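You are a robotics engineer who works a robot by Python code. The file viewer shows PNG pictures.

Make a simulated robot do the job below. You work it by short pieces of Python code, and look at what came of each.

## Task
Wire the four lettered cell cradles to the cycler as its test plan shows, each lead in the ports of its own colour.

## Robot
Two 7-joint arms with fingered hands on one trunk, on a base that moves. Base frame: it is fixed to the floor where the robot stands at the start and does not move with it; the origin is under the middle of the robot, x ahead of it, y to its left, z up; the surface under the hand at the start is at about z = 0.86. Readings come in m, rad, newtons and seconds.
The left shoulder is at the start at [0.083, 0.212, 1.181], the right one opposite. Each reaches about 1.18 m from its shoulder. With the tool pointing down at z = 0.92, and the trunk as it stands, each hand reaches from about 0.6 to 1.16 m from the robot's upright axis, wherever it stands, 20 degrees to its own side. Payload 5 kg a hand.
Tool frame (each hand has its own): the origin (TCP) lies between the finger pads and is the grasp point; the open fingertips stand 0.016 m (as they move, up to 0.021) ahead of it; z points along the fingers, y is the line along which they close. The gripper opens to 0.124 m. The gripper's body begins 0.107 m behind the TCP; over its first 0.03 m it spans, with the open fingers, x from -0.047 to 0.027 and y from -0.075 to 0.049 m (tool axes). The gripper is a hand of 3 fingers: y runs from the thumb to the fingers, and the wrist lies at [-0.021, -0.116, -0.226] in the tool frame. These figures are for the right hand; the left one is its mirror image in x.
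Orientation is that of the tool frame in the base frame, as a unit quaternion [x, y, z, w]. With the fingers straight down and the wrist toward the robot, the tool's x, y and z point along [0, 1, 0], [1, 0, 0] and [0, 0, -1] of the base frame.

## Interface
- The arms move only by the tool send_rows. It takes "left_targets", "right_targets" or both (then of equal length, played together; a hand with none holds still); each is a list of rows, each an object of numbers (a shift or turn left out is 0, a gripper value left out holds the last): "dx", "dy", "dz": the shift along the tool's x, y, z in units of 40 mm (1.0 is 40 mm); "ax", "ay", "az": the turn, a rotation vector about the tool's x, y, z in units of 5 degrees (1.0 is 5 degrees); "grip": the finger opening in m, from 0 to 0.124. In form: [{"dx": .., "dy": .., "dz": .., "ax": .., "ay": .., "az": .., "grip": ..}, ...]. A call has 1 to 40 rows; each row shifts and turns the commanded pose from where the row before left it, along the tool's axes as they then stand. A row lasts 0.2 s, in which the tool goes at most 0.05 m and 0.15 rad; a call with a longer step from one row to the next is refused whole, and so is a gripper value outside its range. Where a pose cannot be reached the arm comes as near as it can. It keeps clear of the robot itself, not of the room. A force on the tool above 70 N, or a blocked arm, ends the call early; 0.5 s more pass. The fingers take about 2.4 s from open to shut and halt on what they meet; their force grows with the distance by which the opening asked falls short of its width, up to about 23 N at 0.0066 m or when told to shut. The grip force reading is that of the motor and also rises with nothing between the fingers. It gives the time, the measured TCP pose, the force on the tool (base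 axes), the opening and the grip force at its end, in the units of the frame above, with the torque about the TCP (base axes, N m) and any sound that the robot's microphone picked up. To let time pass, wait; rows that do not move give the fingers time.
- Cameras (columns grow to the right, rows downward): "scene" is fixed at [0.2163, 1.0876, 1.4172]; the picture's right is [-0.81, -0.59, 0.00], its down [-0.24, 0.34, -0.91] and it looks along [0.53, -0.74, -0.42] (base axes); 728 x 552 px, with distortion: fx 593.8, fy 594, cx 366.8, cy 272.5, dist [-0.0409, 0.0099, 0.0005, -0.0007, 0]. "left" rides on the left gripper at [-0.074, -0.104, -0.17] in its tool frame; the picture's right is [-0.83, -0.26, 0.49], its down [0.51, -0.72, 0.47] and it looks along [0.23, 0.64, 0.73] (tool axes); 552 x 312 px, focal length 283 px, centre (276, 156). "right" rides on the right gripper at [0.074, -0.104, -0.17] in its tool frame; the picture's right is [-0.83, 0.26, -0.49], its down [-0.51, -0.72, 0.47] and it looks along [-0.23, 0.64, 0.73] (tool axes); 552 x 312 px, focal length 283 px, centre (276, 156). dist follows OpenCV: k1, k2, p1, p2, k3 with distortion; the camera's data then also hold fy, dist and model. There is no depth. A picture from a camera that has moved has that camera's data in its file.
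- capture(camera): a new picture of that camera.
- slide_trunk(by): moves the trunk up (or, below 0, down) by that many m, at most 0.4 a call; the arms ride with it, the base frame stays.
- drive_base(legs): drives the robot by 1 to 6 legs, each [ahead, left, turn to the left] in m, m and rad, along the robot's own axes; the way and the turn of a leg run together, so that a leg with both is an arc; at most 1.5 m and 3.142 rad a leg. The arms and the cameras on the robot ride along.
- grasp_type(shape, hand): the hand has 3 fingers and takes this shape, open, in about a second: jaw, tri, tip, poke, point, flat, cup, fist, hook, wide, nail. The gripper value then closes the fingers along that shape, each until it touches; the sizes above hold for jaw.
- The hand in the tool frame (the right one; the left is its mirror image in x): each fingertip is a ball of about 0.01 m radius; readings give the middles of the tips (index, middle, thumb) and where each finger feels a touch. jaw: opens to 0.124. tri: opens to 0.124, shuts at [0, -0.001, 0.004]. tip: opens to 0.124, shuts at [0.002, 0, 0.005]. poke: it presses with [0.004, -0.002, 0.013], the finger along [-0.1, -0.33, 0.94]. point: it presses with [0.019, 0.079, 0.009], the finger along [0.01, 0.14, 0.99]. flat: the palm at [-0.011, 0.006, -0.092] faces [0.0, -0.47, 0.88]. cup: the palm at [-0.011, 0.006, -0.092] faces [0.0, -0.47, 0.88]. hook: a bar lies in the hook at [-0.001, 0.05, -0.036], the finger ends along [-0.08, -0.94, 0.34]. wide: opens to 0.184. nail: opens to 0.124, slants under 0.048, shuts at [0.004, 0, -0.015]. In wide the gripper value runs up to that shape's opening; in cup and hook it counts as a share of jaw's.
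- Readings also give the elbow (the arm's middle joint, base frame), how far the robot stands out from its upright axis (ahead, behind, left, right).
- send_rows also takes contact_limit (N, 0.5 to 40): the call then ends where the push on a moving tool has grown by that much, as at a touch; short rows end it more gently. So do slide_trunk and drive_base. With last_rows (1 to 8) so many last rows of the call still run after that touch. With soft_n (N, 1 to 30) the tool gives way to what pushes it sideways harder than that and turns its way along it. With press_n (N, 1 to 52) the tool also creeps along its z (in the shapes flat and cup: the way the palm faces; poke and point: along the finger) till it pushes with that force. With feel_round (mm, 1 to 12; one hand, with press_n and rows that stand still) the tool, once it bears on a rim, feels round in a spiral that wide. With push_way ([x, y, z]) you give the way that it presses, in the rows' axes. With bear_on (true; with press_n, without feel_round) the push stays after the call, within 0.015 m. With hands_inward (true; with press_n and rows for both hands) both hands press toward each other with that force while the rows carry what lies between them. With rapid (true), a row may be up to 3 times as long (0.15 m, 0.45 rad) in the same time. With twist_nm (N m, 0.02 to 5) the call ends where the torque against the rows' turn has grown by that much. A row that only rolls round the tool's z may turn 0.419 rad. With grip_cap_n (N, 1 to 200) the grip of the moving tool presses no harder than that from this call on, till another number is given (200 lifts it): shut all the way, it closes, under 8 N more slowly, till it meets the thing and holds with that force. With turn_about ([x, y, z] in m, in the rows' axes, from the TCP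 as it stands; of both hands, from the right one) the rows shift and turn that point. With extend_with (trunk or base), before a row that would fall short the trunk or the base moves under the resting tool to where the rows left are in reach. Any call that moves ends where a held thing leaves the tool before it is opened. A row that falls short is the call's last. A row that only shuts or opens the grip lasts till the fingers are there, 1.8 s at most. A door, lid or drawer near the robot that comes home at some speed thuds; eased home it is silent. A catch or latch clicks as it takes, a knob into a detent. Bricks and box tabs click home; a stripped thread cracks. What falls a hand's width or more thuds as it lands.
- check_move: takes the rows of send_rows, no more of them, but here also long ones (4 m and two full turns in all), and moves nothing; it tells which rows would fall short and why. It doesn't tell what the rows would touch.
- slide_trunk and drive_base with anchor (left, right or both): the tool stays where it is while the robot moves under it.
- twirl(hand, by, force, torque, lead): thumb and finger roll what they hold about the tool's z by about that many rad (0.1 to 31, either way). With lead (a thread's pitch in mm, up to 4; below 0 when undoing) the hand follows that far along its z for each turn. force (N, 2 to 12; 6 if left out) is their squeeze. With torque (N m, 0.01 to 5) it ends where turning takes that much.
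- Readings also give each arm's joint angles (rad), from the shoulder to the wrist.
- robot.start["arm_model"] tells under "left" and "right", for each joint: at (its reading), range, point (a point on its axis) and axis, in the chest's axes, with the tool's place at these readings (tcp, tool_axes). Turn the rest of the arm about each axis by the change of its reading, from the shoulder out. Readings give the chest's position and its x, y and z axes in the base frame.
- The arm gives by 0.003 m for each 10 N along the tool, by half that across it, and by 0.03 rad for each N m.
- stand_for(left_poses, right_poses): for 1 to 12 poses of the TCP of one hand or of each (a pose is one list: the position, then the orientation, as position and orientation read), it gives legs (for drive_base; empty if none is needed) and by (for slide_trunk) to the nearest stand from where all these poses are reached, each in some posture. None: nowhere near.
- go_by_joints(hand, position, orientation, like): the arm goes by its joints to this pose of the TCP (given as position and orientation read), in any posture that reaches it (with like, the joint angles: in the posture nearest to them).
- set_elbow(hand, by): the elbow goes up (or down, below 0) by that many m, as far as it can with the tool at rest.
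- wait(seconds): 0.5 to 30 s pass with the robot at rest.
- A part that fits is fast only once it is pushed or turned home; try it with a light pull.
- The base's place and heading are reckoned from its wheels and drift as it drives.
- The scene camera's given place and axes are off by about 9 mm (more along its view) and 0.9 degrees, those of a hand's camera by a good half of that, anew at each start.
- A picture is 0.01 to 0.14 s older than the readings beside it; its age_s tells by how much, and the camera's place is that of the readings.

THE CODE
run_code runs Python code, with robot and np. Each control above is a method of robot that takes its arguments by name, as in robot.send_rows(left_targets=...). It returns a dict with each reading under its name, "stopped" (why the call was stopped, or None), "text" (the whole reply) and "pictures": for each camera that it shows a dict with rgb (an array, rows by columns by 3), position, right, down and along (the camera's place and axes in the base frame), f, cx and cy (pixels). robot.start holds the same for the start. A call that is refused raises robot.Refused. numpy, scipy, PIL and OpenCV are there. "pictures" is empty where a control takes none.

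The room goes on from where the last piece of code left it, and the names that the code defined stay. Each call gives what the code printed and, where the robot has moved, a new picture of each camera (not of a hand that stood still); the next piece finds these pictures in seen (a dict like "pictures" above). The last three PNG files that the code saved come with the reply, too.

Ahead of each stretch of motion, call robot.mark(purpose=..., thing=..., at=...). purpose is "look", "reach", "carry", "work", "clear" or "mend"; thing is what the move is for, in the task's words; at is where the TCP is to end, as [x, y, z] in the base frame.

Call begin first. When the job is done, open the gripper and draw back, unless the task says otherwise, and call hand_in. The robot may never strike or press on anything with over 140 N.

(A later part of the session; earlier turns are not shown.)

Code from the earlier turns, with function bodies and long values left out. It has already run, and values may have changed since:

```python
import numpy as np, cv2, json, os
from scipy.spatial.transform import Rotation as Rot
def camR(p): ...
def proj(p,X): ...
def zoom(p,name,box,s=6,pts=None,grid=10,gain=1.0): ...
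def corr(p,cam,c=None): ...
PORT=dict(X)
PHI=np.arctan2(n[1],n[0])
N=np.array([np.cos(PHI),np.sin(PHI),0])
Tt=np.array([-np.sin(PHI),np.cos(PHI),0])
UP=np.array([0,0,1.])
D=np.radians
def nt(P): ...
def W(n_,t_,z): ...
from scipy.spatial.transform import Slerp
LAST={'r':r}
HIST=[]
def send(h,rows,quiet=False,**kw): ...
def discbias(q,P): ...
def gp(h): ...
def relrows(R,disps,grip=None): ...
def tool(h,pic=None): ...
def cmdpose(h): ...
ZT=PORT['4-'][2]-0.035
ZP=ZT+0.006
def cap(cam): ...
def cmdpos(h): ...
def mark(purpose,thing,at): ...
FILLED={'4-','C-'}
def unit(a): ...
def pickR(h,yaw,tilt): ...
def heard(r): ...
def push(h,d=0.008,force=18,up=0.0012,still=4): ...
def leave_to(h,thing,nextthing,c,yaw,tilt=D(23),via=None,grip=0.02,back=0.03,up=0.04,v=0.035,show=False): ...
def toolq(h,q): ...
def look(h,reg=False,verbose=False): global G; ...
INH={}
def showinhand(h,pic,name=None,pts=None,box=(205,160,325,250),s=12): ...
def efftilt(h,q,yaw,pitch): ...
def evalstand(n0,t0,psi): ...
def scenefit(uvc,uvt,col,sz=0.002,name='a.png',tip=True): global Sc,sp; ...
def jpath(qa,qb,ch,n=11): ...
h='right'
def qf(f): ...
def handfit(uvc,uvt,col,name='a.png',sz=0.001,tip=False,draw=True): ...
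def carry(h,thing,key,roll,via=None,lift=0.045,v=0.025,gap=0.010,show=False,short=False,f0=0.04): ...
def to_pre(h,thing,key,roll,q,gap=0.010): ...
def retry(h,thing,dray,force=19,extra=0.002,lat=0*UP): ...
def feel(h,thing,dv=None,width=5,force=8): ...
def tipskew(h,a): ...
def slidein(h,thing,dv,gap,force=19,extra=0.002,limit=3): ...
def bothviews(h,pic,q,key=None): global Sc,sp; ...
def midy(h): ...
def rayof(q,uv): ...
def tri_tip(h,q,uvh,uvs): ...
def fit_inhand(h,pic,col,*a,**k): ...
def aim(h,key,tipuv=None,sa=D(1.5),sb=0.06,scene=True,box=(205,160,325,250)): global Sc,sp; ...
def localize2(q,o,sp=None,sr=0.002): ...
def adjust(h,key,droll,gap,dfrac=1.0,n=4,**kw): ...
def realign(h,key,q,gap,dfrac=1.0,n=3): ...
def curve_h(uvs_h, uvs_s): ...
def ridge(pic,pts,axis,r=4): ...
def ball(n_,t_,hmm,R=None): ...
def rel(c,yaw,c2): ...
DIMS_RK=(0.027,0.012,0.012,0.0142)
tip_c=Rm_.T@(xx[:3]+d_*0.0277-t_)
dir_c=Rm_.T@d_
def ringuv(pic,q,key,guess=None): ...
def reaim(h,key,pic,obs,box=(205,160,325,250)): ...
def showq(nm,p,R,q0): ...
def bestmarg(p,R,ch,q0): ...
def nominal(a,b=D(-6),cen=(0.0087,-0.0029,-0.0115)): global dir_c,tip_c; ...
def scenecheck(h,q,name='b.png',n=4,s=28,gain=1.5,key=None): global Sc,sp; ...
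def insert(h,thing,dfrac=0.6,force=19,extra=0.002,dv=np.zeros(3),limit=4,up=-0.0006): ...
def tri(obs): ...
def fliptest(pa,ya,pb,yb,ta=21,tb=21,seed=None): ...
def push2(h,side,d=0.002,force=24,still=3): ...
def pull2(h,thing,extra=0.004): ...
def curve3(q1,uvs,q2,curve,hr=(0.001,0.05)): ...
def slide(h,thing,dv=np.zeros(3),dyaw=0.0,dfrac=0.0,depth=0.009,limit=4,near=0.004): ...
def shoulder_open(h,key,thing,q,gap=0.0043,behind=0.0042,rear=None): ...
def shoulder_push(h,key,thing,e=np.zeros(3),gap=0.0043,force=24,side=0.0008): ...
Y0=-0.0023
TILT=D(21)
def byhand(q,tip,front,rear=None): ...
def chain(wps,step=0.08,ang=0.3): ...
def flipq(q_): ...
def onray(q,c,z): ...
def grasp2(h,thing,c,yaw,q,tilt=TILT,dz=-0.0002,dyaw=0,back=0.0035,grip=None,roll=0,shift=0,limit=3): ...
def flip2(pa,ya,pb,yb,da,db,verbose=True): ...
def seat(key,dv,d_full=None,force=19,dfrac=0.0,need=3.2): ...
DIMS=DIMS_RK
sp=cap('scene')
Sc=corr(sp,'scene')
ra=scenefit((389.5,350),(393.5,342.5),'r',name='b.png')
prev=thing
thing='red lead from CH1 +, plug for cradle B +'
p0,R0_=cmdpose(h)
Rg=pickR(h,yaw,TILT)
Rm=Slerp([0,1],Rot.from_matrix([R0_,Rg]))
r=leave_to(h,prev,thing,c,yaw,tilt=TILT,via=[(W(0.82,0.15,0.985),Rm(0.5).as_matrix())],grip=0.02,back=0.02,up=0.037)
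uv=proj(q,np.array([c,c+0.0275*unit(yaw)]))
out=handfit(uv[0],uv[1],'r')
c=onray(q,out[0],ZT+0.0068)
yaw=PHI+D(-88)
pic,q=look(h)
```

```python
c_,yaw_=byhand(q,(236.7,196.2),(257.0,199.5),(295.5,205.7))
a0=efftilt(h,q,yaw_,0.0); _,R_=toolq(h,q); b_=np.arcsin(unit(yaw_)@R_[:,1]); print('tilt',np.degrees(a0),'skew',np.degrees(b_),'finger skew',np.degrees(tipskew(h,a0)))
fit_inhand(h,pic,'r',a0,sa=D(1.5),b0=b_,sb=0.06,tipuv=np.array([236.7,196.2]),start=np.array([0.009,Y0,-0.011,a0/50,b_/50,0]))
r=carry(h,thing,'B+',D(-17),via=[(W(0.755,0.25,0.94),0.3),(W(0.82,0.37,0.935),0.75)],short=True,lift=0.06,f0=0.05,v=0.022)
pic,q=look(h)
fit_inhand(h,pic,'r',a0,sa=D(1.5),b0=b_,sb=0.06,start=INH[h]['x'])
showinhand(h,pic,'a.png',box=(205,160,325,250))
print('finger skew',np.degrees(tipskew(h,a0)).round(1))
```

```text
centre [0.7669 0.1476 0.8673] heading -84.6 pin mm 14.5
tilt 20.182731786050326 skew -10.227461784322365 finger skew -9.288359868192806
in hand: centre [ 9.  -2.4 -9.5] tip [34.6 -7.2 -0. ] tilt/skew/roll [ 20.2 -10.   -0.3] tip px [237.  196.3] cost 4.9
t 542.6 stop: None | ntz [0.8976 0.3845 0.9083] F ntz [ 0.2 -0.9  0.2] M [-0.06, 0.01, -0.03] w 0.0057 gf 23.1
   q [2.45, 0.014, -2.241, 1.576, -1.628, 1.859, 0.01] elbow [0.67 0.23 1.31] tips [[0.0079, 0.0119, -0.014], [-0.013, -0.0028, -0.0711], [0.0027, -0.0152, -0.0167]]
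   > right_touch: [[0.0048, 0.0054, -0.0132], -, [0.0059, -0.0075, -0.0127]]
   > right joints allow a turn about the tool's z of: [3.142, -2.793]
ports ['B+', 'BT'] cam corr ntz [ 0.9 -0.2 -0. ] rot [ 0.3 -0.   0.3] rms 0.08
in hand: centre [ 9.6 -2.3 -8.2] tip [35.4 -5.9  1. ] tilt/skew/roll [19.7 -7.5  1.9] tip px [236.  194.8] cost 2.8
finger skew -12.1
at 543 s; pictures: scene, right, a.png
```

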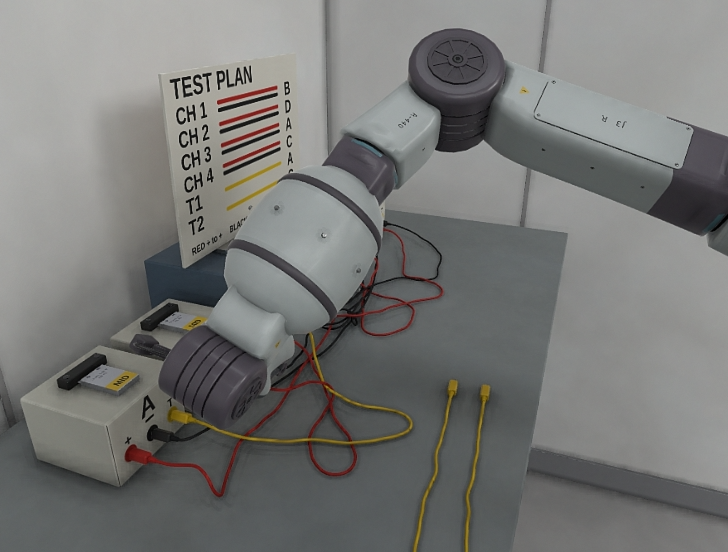

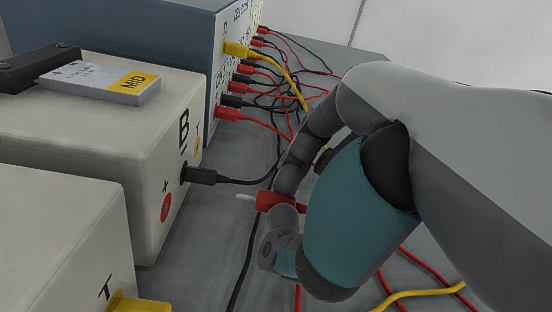

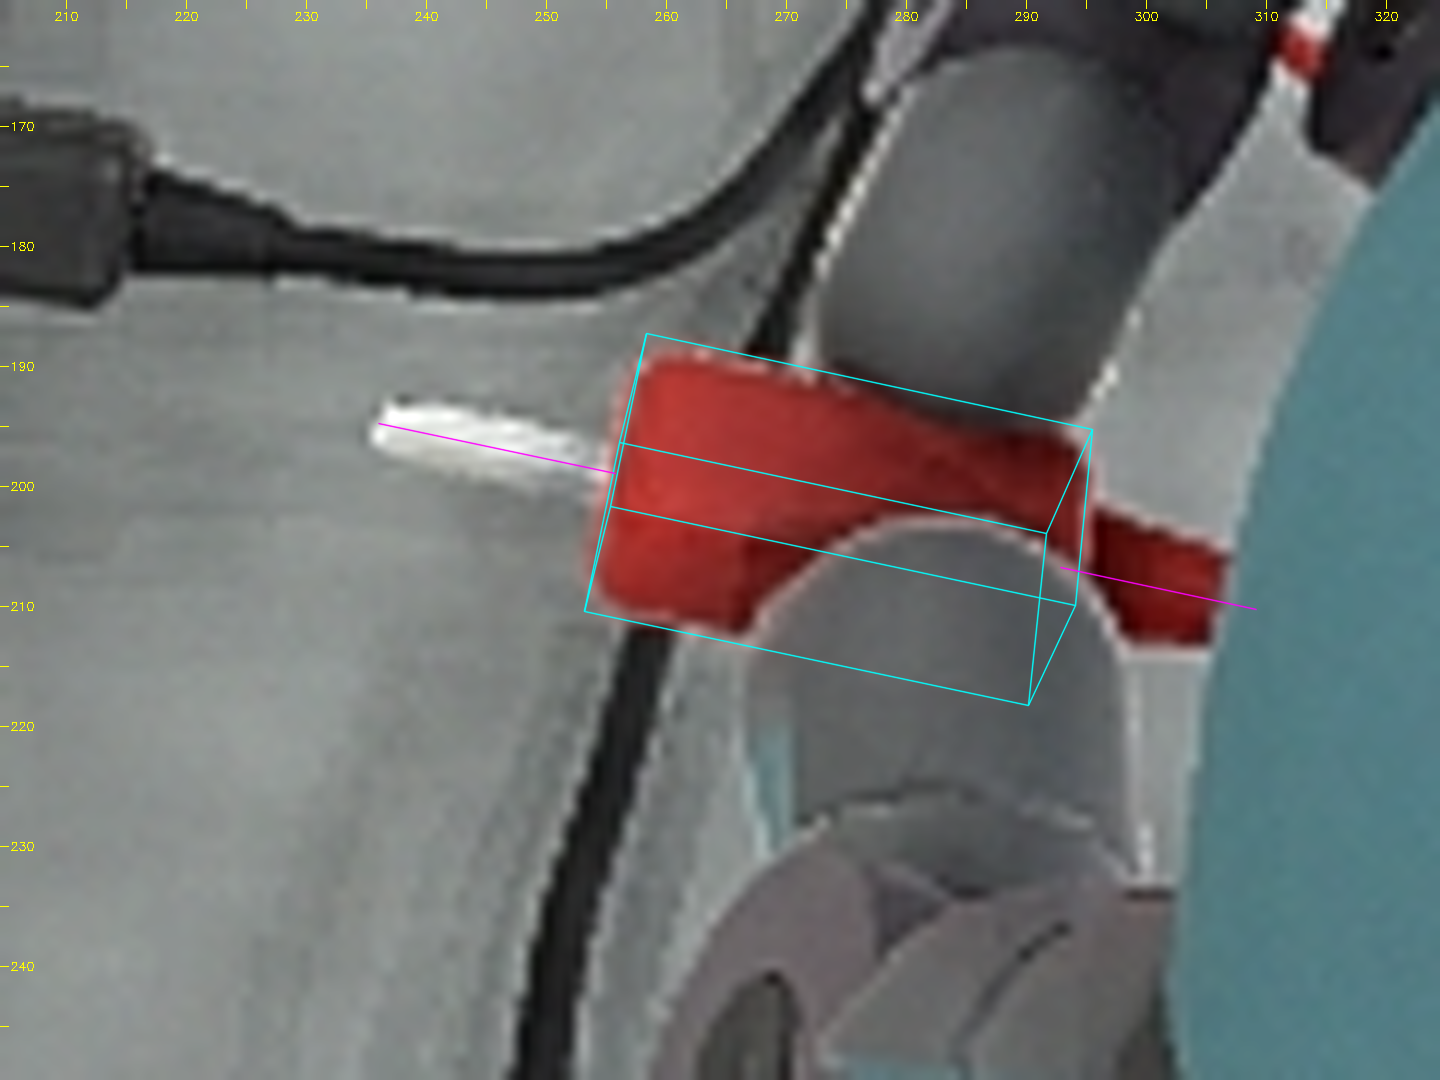

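```python
tip=np.array([235.4,195.0])
fit_inhand(h,pic,'r',a0-D(1),sa=D(2),b0=D(-9),sb=0.04,tipuv=tip,start=INH[h]['x'])
r=to_pre(h,thing,'B+',D(-17),q,gap=0.009)
pic,q,e=aim(h,'B+',scene=False)
```

```text
in hand: centre [ 9.7 -2.4 -8.3] tip [35.7 -6.4  0.7] tilt/skew/roll [19.  -8.3  1.3] tip px [235.7 195. ] cost 3.8
t 544.3 stop: None | ntz [0.9381 0.3824 0.8858] F ntz [1.4 0.3 0. ] M [-0.01, 0.0, -0.01] w 0.0052 gf 23.1
   q [2.403, -0.009, -2.265, 1.457, -1.679, 1.813, -0.093] elbow [0.67 0.24 1.29] tips [[0.0079, 0.0119, -0.014], [-0.013, -0.0028, -0.0711], [0.0027, -0.0152, -0.0167]]
   > right_touch: [[0.0055, 0.0041, -0.0129], -, [0.005, -0.008, -0.0145]]
   > right joints allow a turn about the tool's z of: [3.316, -2.618]
ports [] cam corr ntz [0. 0. 0.] rot [0. 0. 0.] rms None
in hand: centre [ 9.6 -2.3 -8.3] tip [35.5 -6.2  0.7] tilt/skew/roll [19.  -8.1  1.9] tip px [236.  194.8] cost 1.6
port-tip mm [ 9.   0.4 -0.6] dir [ 1.   -0.    0.01] finger skew -12.1
at 544 s; pictures: scene, right, a.png
```

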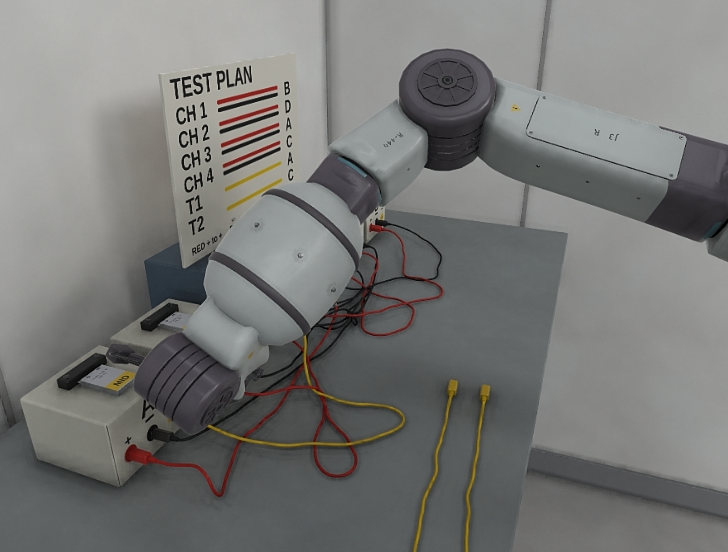

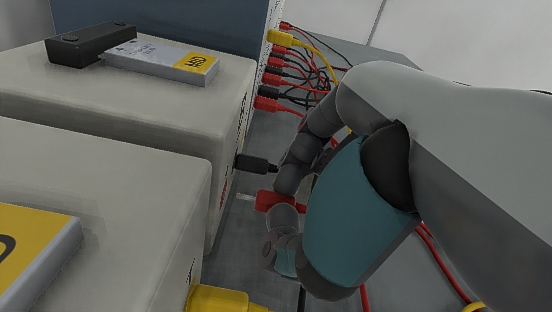

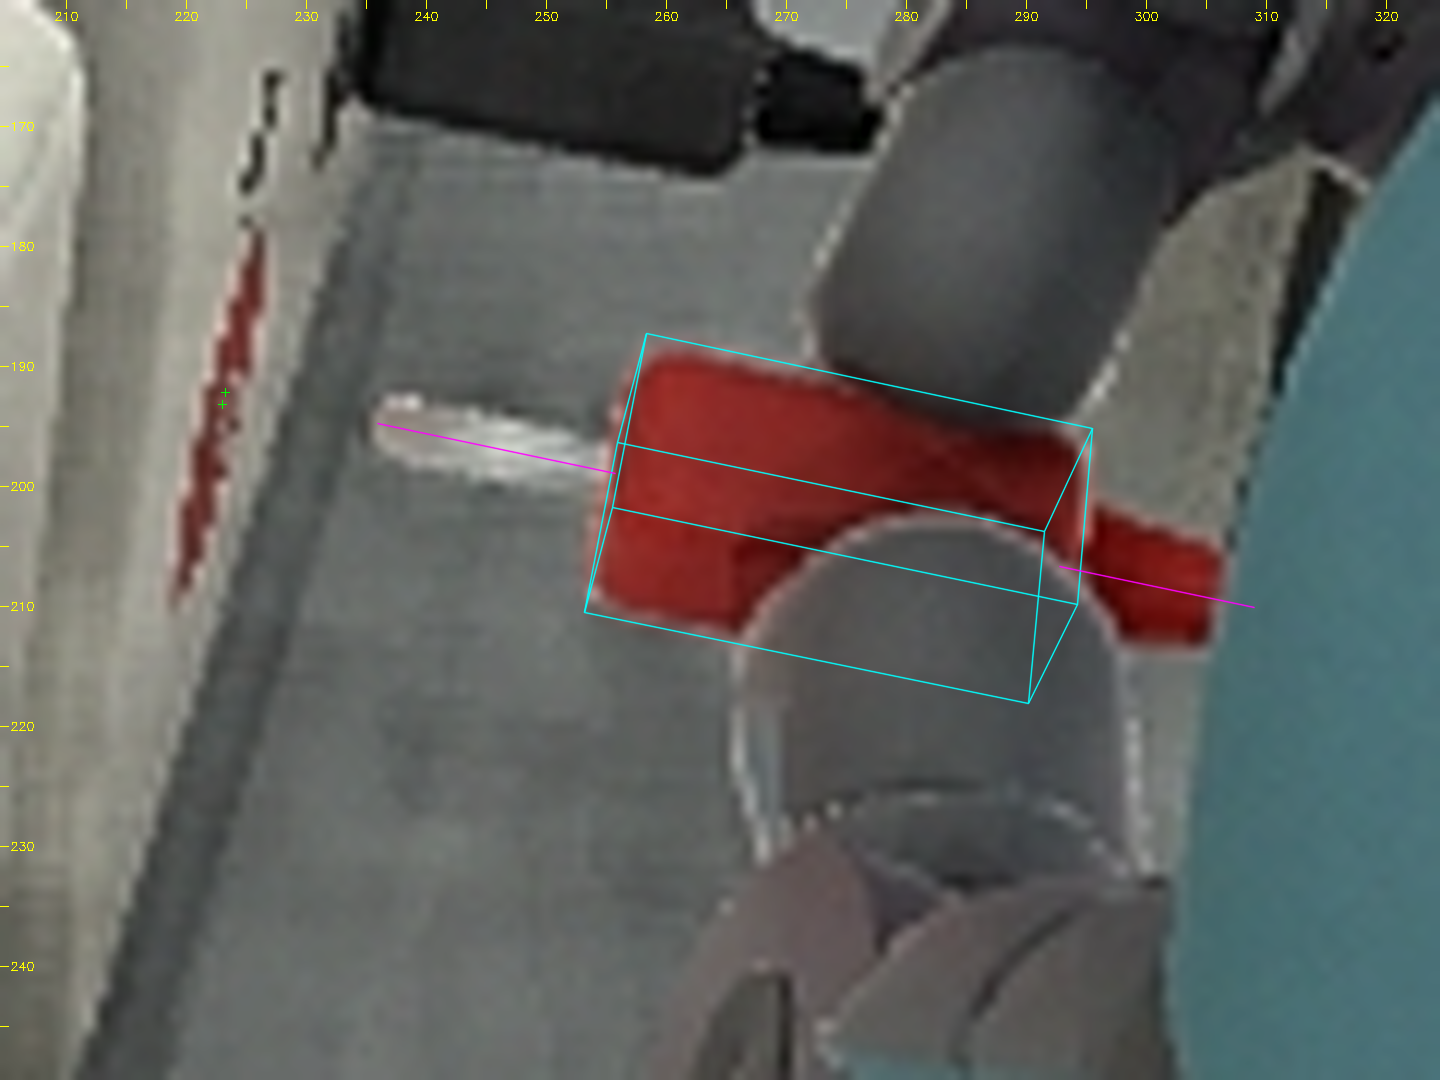

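```python
I=INH[h]; fit_inhand(h,pic,'r',I['x'][3]*50,sa=D(1.5),b0=I['x'][4]*50,sb=0.04,start=I['x'],tipuv=np.array([235.3,195.0]))
b,_=discbias(q,PORT['B+'])
q,e=reaim(h,'B+',pic,{'B+':np.array([222.6,194.3])-b})
ok=seat('B+',0.0003*Tt+0.0003*UP); print(ok)
pic,q=look(h)
zoom(pic,'a.png',(205,160,325,250),9,gain=1.6,grid=5,pts=proj(q,np.array([PORT['B+'],PORT['B+']-0.027*N])))
```

```text
in hand: centre [ 9.8 -2.4 -8.3] tip [35.7 -6.4  0.7] tilt/skew/roll [19.2 -8.4  1. ] tip px [235.6 195. ] cost 2.9
cam corr ntz [-0.  -0.9  0. ] rot [-0.2 -0.  -0. ]
port-tip mm [ 8.9  1.1 -0.6] dir [1.    0.004 0.005]
slide in: stopped tip past port mm: reading [ 1.1 -0.7  0.5] cmd [ 0.3  0.5 -0.5] F [ 0.5 -0.6  0.4] [] [[0.0056, 0.005, -0.0131], None, [0.005, -0.0083, -0.013]]
ports [] cam corr ntz [0. 0. 0.] rot [0. 0. 0.] rms None
not in 0.6966382993624014
False
ports [] cam corr ntz [0. 0. 0.] rot [0. 0. 0.] rms None
at 546 s; pictures: scene, right, b.png, a.png
```

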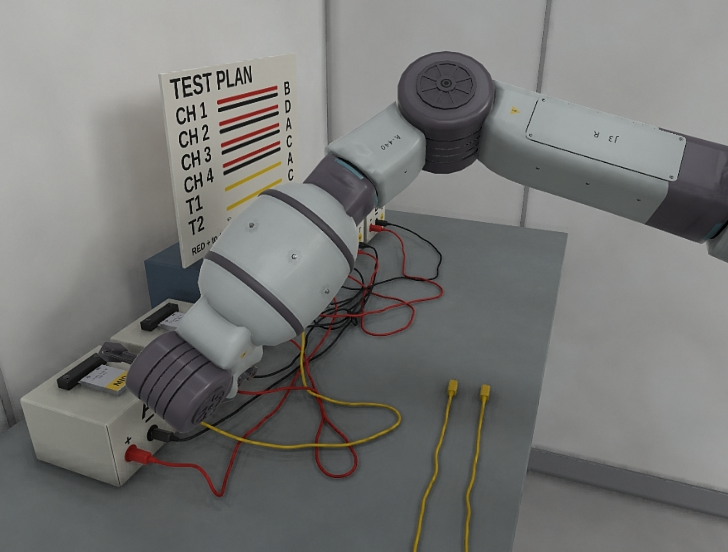

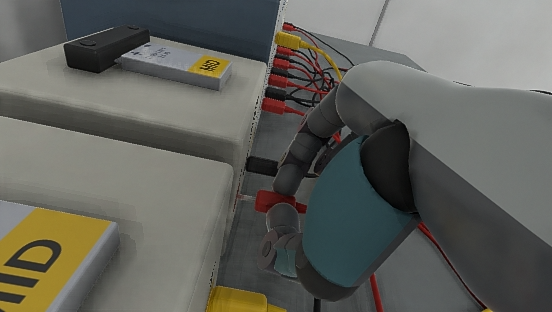

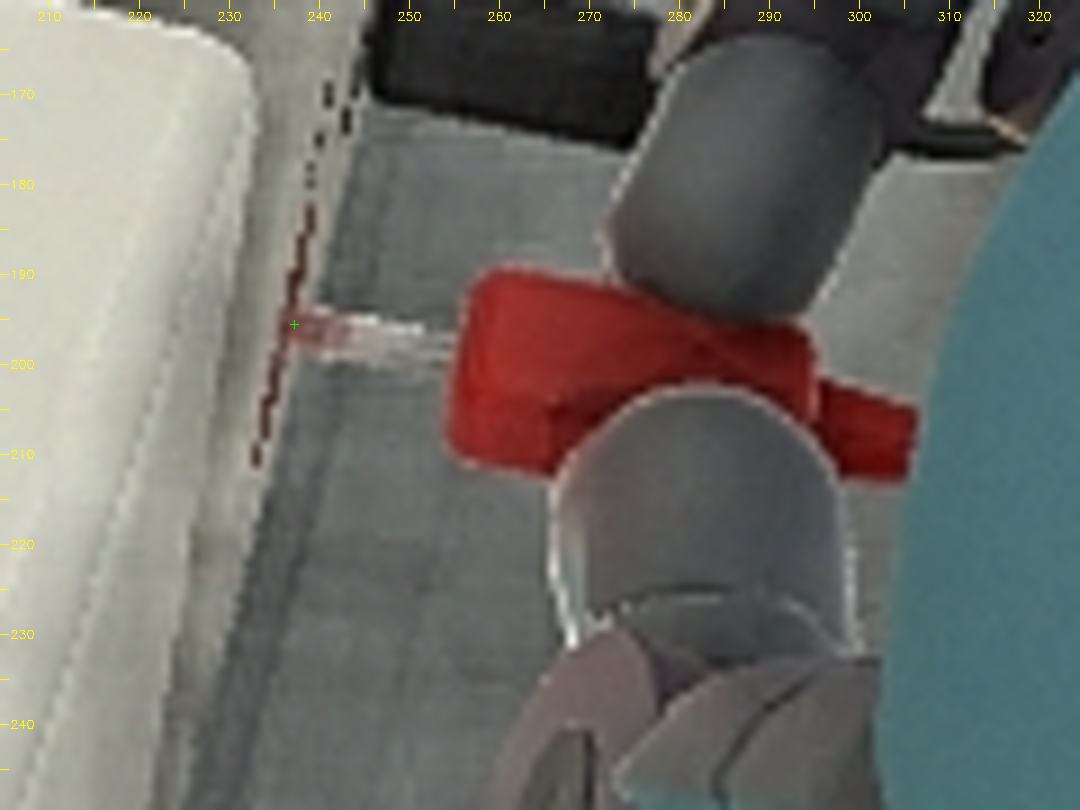

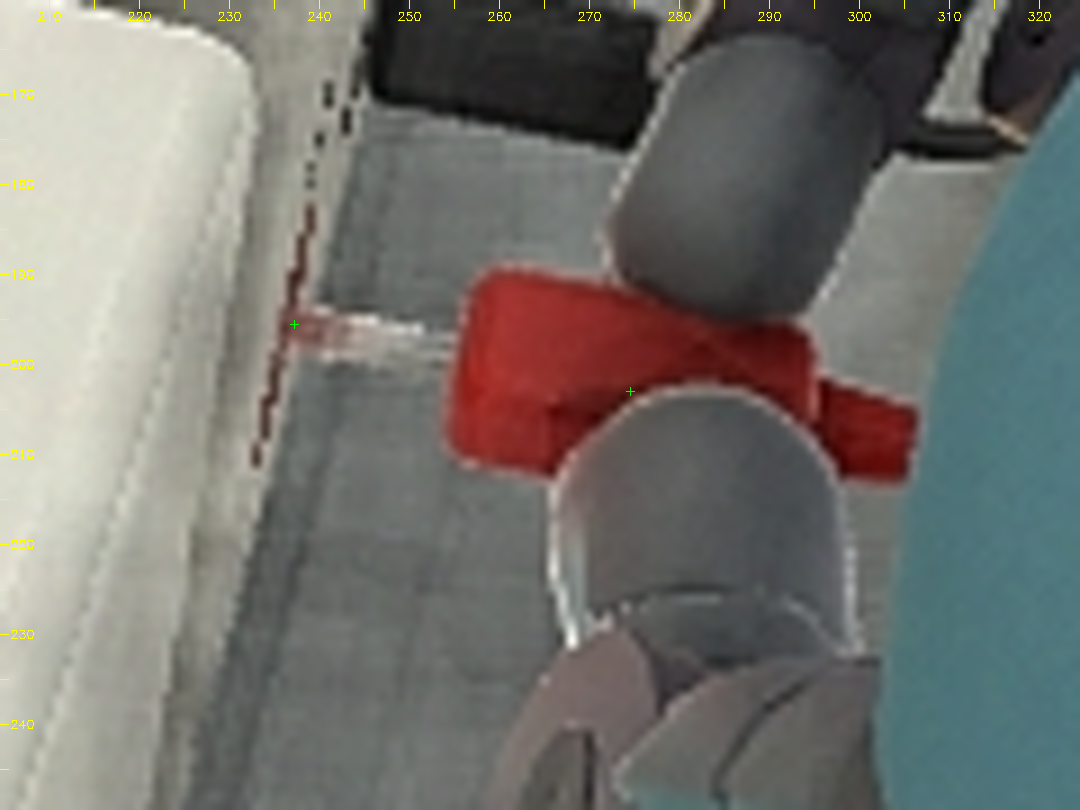

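```python
Isave=dict(INH[h]); tcs,dcs=tip_c.copy(),dir_c.copy()
acc=np.mean([cap(h)['rgb'].astype(float) for i in range(6)],0); pica=dict(pic); pica['rgb']=acc.astype(np.uint8)
b,_=discbias(q,PORT['B+'])
q2,d=localize2(corr(pic,h),{'B+':np.array([236.0,196.8])-b})
for bb in (-16,-14,-12,-10,-8,-6,-4):
    fit_inhand(h,pica,'r',D(19),sa=D(20),b0=D(bb),sb=0.003,start=np.r_[Isave['x'][:4],D(bb)/50,0])
    tw=q2['position']+camR(q2)@tip_c; print('     port-tip',(nt(PORT['B+']-tw)*1000).round(1),'dir',nt(camR(q2)@dir_c).round(3))
print(LAST['r'][h+'_fingertips'],np.degrees(tipskew(h,a0)),nt(LAST['r'][h+'_force']),LAST['r'][h+'_moment'])
zoom(pica,'a.png',(225,178,310,222),17,gain=1.9,grid=5)
```

```text
in hand: centre [ 9.4 -2.3 -8.4] tip [35.8 -9.9 -5. ] tilt/skew/roll [  7.3 -16.    2.3] tip px [236.9 196. ] cost 2.8
     port-tip [ 0.7 -4.5 -4.9] dir [0.969 0.191 0.154]
in hand: centre [ 9.4 -2.3 -8.3] tip [35.8 -9.  -3.3] tilt/skew/roll [ 10.7 -14.    2.2] tip px [236.4 195.8] cost 2.0
     port-tip [ 0.3 -3.  -3.6] dir [0.984 0.141 0.112]
in hand: centre [ 9.4 -2.3 -8.2] tip [35.7 -8.1 -1.6] tilt/skew/roll [ 14.2 -12.    1.6] tip px [236.1 195.7] cost 1.6
     port-tip [-0.  -1.6 -2.3] dir [0.994 0.09  0.067]
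in hand: centre [ 9.5 -2.3 -8.2] tip [35.5 -7.1  0. ] tilt/skew/roll [ 17.5 -10.    0.8] tip px [235.9 195.6] cost 1.5
     port-tip [-0.3 -0.2 -1.1] dir [0.999 0.04  0.025]
in hand: centre [ 9.6 -2.3 -8.1] tip [35.3 -6.2  1.5] tilt/skew/roll [20.5 -8.   0.3] tip px [235.8 195.4] cost 1.8
     port-tip [-0.4  1.2  0. ] dir [ 1.    -0.009 -0.015]
in hand: centre [ 9.5 -2.3 -8.1] tip [34.6 -5.2  3.2] tilt/skew/roll [24.1 -6.   1.2] tip px [236.2 195.6] cost 1.6
     port-tip [-0.2  2.6  1.4] dir [ 0.996 -0.06  -0.065]
in hand: centre [ 9.4 -2.3 -8.1] tip [34.  -4.2  4.4] tilt/skew/roll [27.  -4.   2.9] tip px [236.7 195.5] cost 1.9
     port-tip [0.1 3.9 2.5] dir [ 0.989 -0.107 -0.102]
[[0.0079, 0.0119, -0.014], [-0.013, -0.0028, -0.0711], [0.0024, -0.0145, -0.0162]] -12.641784878758514 [ 0.4662 -0.5501  0.4   ] [-0.01, -0.02, 0.01]
at 546 s; pictures: a.png
```

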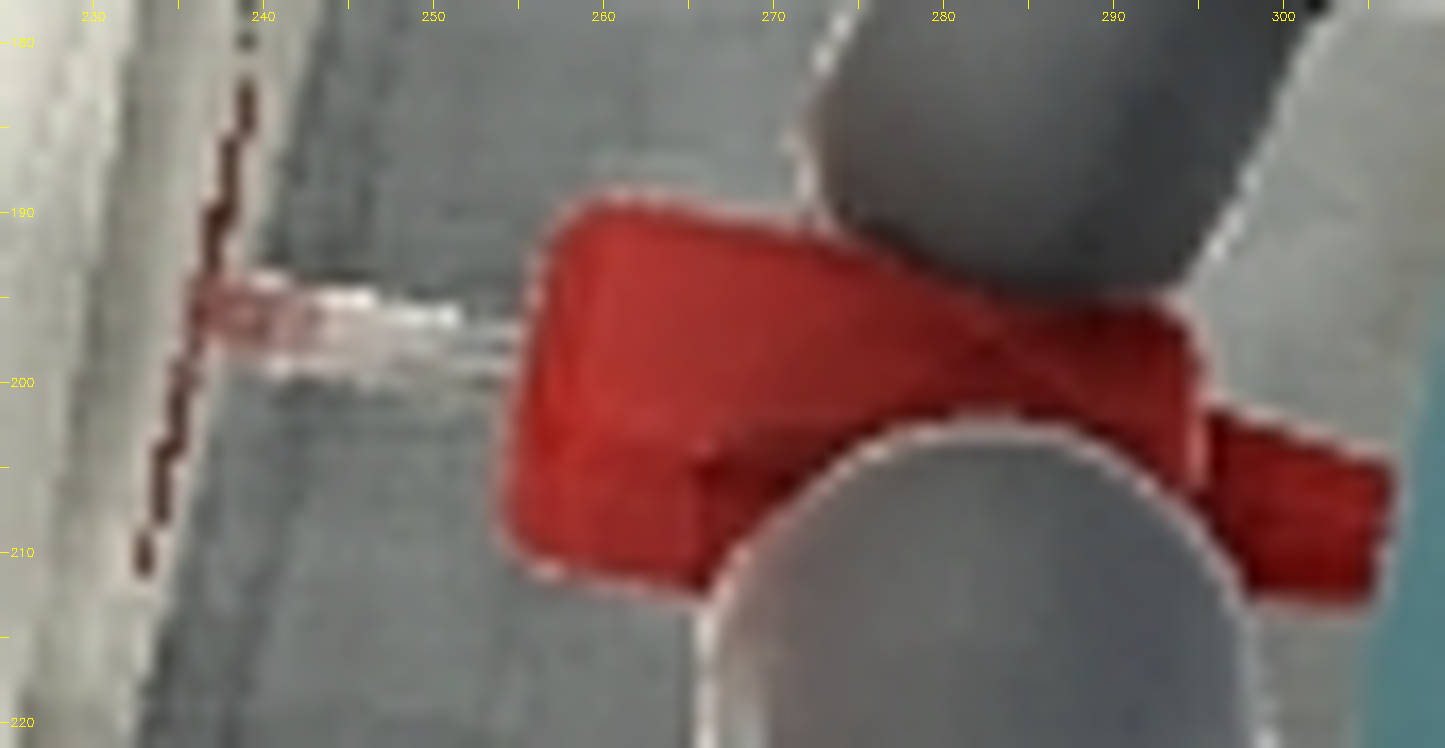

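```python
fit_inhand(h,pica,'r',D(15),sa=D(20),b0=D(-11.5),sb=0.003,start=np.r_[Isave['x'][:4],D(-11.5)/50,0])
def shiftin(key,dv,n=5,dR=None):
    pp,RR=tool(h); mark('work',thing,pp+dv+DIMS[3]*N)
    r=send(h,relrows(RR,[dv/2-0.0015*N,dv/2]+[0.002*N]*n+[0*UP]),contact_limit=3.5,quiet=True)
    p2,_=tool(h); print('slide in:',r['stopped'] and 'stopped','moved',(nt(p2-pp)*1000).round(1),'F',nt(r[h+'_force']).round(1))
    pic,q=look(h); zoom(pic,'b.png',(205,160,325,250),10,gain=1.6,grid=5,pts=proj(q,PORT[key][None]))
    return (p2-pp)@N*1000
dep=shiftin('B+',-0.0013*Tt-0.0019*UP)
```

```text
in hand: centre [ 9.4 -2.3 -8.2] tip [35.7 -7.8 -1.2] tilt/skew/roll [ 15.  -11.5   1.5] tip px [236.  195.7] cost 1.5
slide in: stopped moved [-1.3  0.3 -0.6] F [ 0.1 -0.5 -0.1]
ports [] cam corr ntz [0. 0. 0.] rot [0. 0. 0.] rms None
at 548 s; pictures: scene, b.png
```

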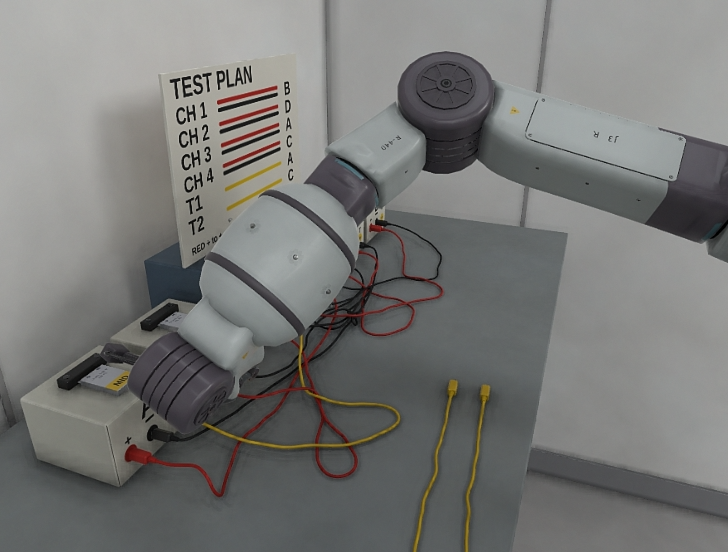

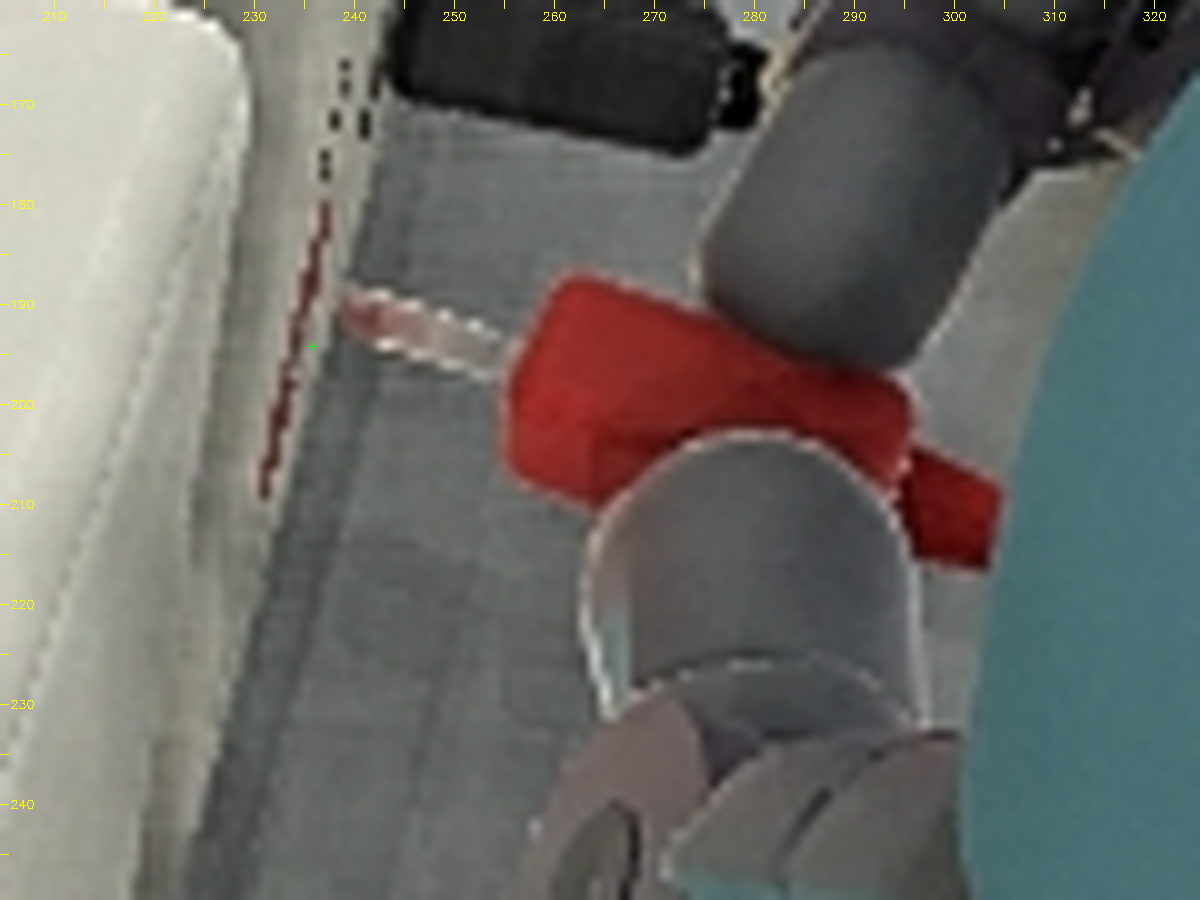

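```python
for rr in HIST[-3:]:
    print(rr['stopped']); print('  tips',rr[h+'_fingertips'],'touch',rr.get(h+'_touch'),'w',rr[h+'_grip_width'],'gf',rr[h+'_grasp_force'],'F',rr[h+'_force'],'M',rr[h+'_moment'])
print(LAST['r']['text'][:600])
pic,q=look(h)
acc=np.mean([cap(h)['rgb'].astype(float) for i in range(6)],0); pica=dict(pic); pica['rgb']=acc.astype(np.uint8)
zoom(pica,'a.png',(200,90,380,312),6,gain=1.9,grid=10)
sp=cap('scene'); Sc=corr(sp,'scene'); zoom(sp,'b.png',(170,320,330,460),8,gain=1.8,grid=10)
pp,RR=tool(h); print(nt(pp).round(4),'cmd',nt(cmdpos(h)).round(4)); print('axes',[nt(RR[:,i]).round(3) for i in range(3)])
for t_ in LAST['r'][h+'_fingertips']: print(nt(pp+RR@np.array(t_)).round(4))
print(nt(PORT['B+']),nt(PORT['B-']))
```

```text
None
  tips [[0.0079, 0.0119, -0.014], [-0.013, -0.0028, -0.0711], [0.0027, -0.0152, -0.0167]] touch [[0.0055, 0.0041, -0.0129], None, [0.005, -0.008, -0.0145]] w 0.0052 gf 23.1 F [1.3, 0.7, 0.0] M [-0.01, 0.0, -0.01]
stopped in row 7 (right hand): the force on the tool changed by as much as was asked; the commanded pose now lies on the row's line, as far along as the tool got
  tips [[0.0079, 0.0119, -0.014], [-0.013, -0.0028, -0.0711], [0.0024, -0.0145, -0.0162]] touch [[0.0056, 0.005, -0.0131], None, [0.005, -0.0083, -0.013]] w 0.0052 gf 22.7 F [0.6, -0.4, 0.4] M [-0.01, -0.02, 0.01]
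stopped in row 2 (right hand): the force on the tool changed by as much as was asked; the commanded pose now lies on the row's line, as far along as the tool got
  tips [[0.0064, 0.0119, -0.0139], [-0.013, -0.0028, -0.0711], [0.0051, -0.0166, -0.0164]] touch [[0.0027, 0.0053, -0.0114], None, [0.0032, -0.008, -0.0117]] w 0.0059 gf 23.3 F [0.2, -0.5, -0.1] M [-0.02, 0.0, 0.01]
t: 547.4
left_position: [0.2491, 1.3027, 1.0786]
left_orientation: [-0.241, 0.97, -0.002, 0.007]
left_force: [-1.1, -0.5, 0.2]
left_moment: [-0.01, -0.01, 0.01]
left_grip_width: 0.1237
left_grasp_force: 0.1
left_shape: jaw
left_fingertips: [[-0.0088, 0.071, 0.0041], [0.0158, 0.0708, 0.0048], [-0.0004, -0.0717, 0.0019]]
left_joint angles: [-1.145, 1.255, 1.948, 2.032, 1.089, -2.012, 1.834]
left_elbow: [-0.151, 1.1481, 1.2052]
right_position: [0.803, 0.6181, 0.8857]
right_orientation: [0.968, 0.085, 0.197, 0.133]
right_force: [0.2, -0.5, -0.1]
right_moment: [-0.02, 0.0, 0.01]
right_grip_width: 0
ports [] cam corr ntz [0. 0. 0.] rot [0. 0. 0.] rms None
[0.9457 0.3839 0.8857] cmd [0.9447 0.3829 0.8857]
axes [array([ 0.932, -0.032,  0.36 ]), array([-0.144, -0.946,  0.289]), array([ 0.332, -0.322, -0.887])]
[0.9454 0.3769 0.9038]
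[0.9105 0.4098 0.9433]
[0.9475 0.4047 0.8973]
[0.9803 0.3877 0.8961] [0.9803 0.3457 0.8961]
at 548 s; pictures: scene, a.png, b.png
```

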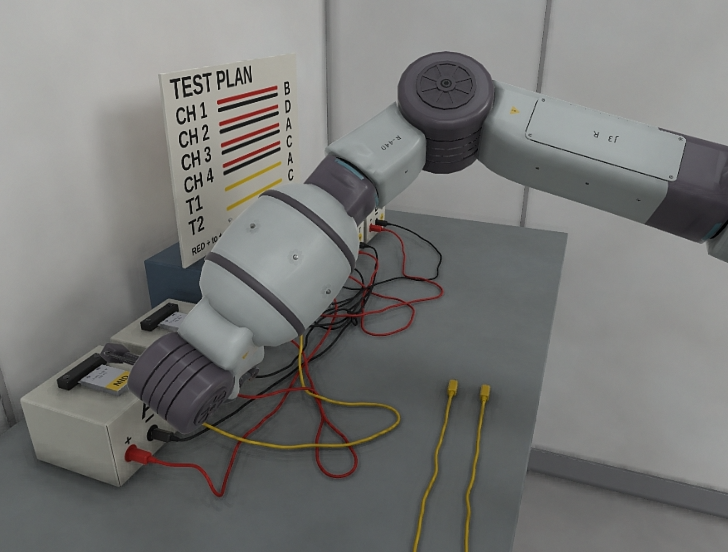

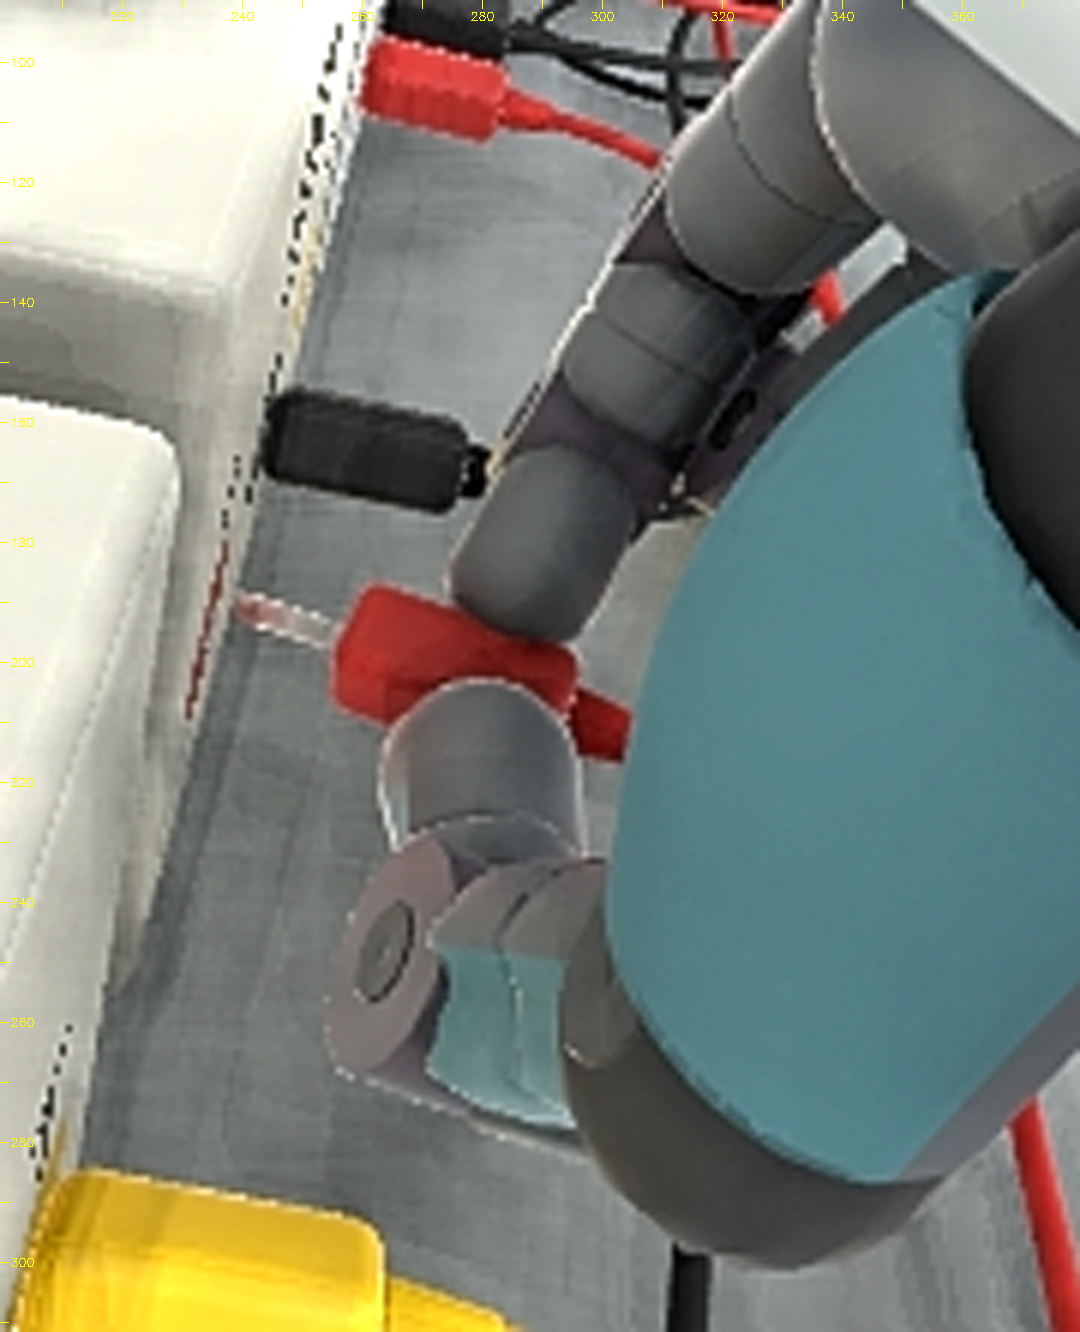

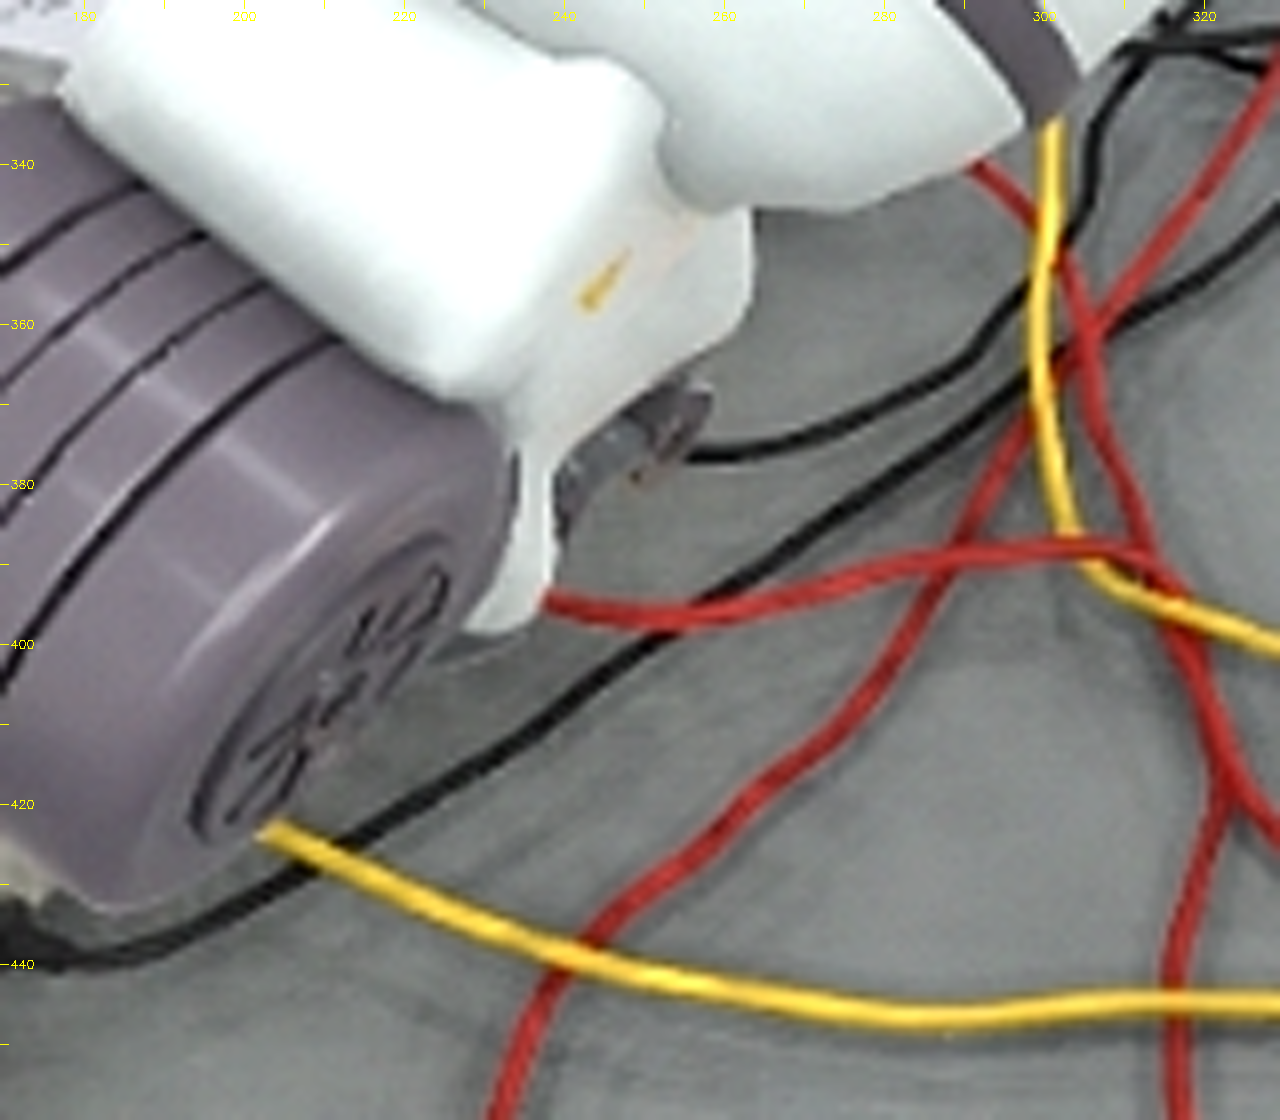

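```python
b,_=discbias(q,PORT['B+'])
q2,d=localize2(corr(pic,h),{'B+':np.array([234.2,194.7])-b}); print((nt(d[:3])*1000).round(1))
tip=np.array([238.6,190.4])
for bb in (-9,-7,-5,-3,-1,1,3):
    fit_inhand(h,pica,'r',D(15),sa=D(25),b0=D(bb),sb=0.003,tipuv=tip,start=np.r_[0.0095,Y0,-0.0085,D(15)/50,D(bb)/50,0])
    tw=q2['position']+camR(q2)@tip_c; print('     port-tip',(nt(PORT['B+']-tw)*1000).round(1),'dir',nt(camR(q2)@dir_c).round(3))
    if bb in(-7,-1): showinhand(h,pica,'a.png' if bb==-7 else 'b.png',box=(225,175,315,225))
```

```text
[-0.9 -0.6  0. ]
in hand: centre [ 9.4 -2.3 -9.2] tip [36.7 -6.6 -6.9] tilt/skew/roll [ 4.7 -9.   0.2] tip px [238.6 190.4] cost 2.6
     port-tip [ 2.6 -2.9 -7.2] dir [0.967 0.091 0.238]
in hand: centre [ 9.2 -2.2 -9. ] tip [36.5 -5.6 -5.3] tilt/skew/roll [ 7.7 -7.   0.1] tip px [238.4 190.2] cost 2.9
     port-tip [ 2.4 -1.4 -5.9] dir [0.979 0.041 0.201]
in hand: centre [ 9.2 -2.2 -8.9] tip [36.2 -4.6 -3.6] tilt/skew/roll [10.9 -5.   0.1] tip px [238.3 190.2] cost 4.1
     port-tip [ 2.2  0.1 -4.7] dir [ 0.987 -0.009  0.159]
in hand: centre [ 9.1 -2.2 -8.8] tip [36.  -3.6 -2. ] tilt/skew/roll [14.2 -3.  -0.7] tip px [238.2 190.1] cost 5.2
     port-tip [ 2.1  1.5 -3.4] dir [ 0.991 -0.06   0.116]
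in hand: centre [ 9.2 -2.2 -8.8] tip [35.6 -2.6 -0.2] tilt/skew/roll [18.2 -1.  -1.7] tip px [238.2 190.3] cost 5.5
     port-tip [ 2.   3.  -1.9] dir [ 0.992 -0.115  0.06 ]
in hand: centre [ 9.3 -2.2 -8.9] tip [35.1 -1.7  1.2] tilt/skew/roll [21.3  1.  -1.6] tip px [238.4 190.3] cost 2.8
     port-tip [ 2.1  4.3 -0.8] dir [ 0.986 -0.164  0.018]
in hand: centre [ 9.4 -2.3 -8.9] tip [34.6 -0.8  2.5] tilt/skew/roll [24.3  3.  -0.9] tip px [238.7 190.3] cost 1.7
     port-tip [2.2 5.5 0.2] dir [ 0.977 -0.211 -0.022]
at 548 s; pictures: a.png, b.png
```

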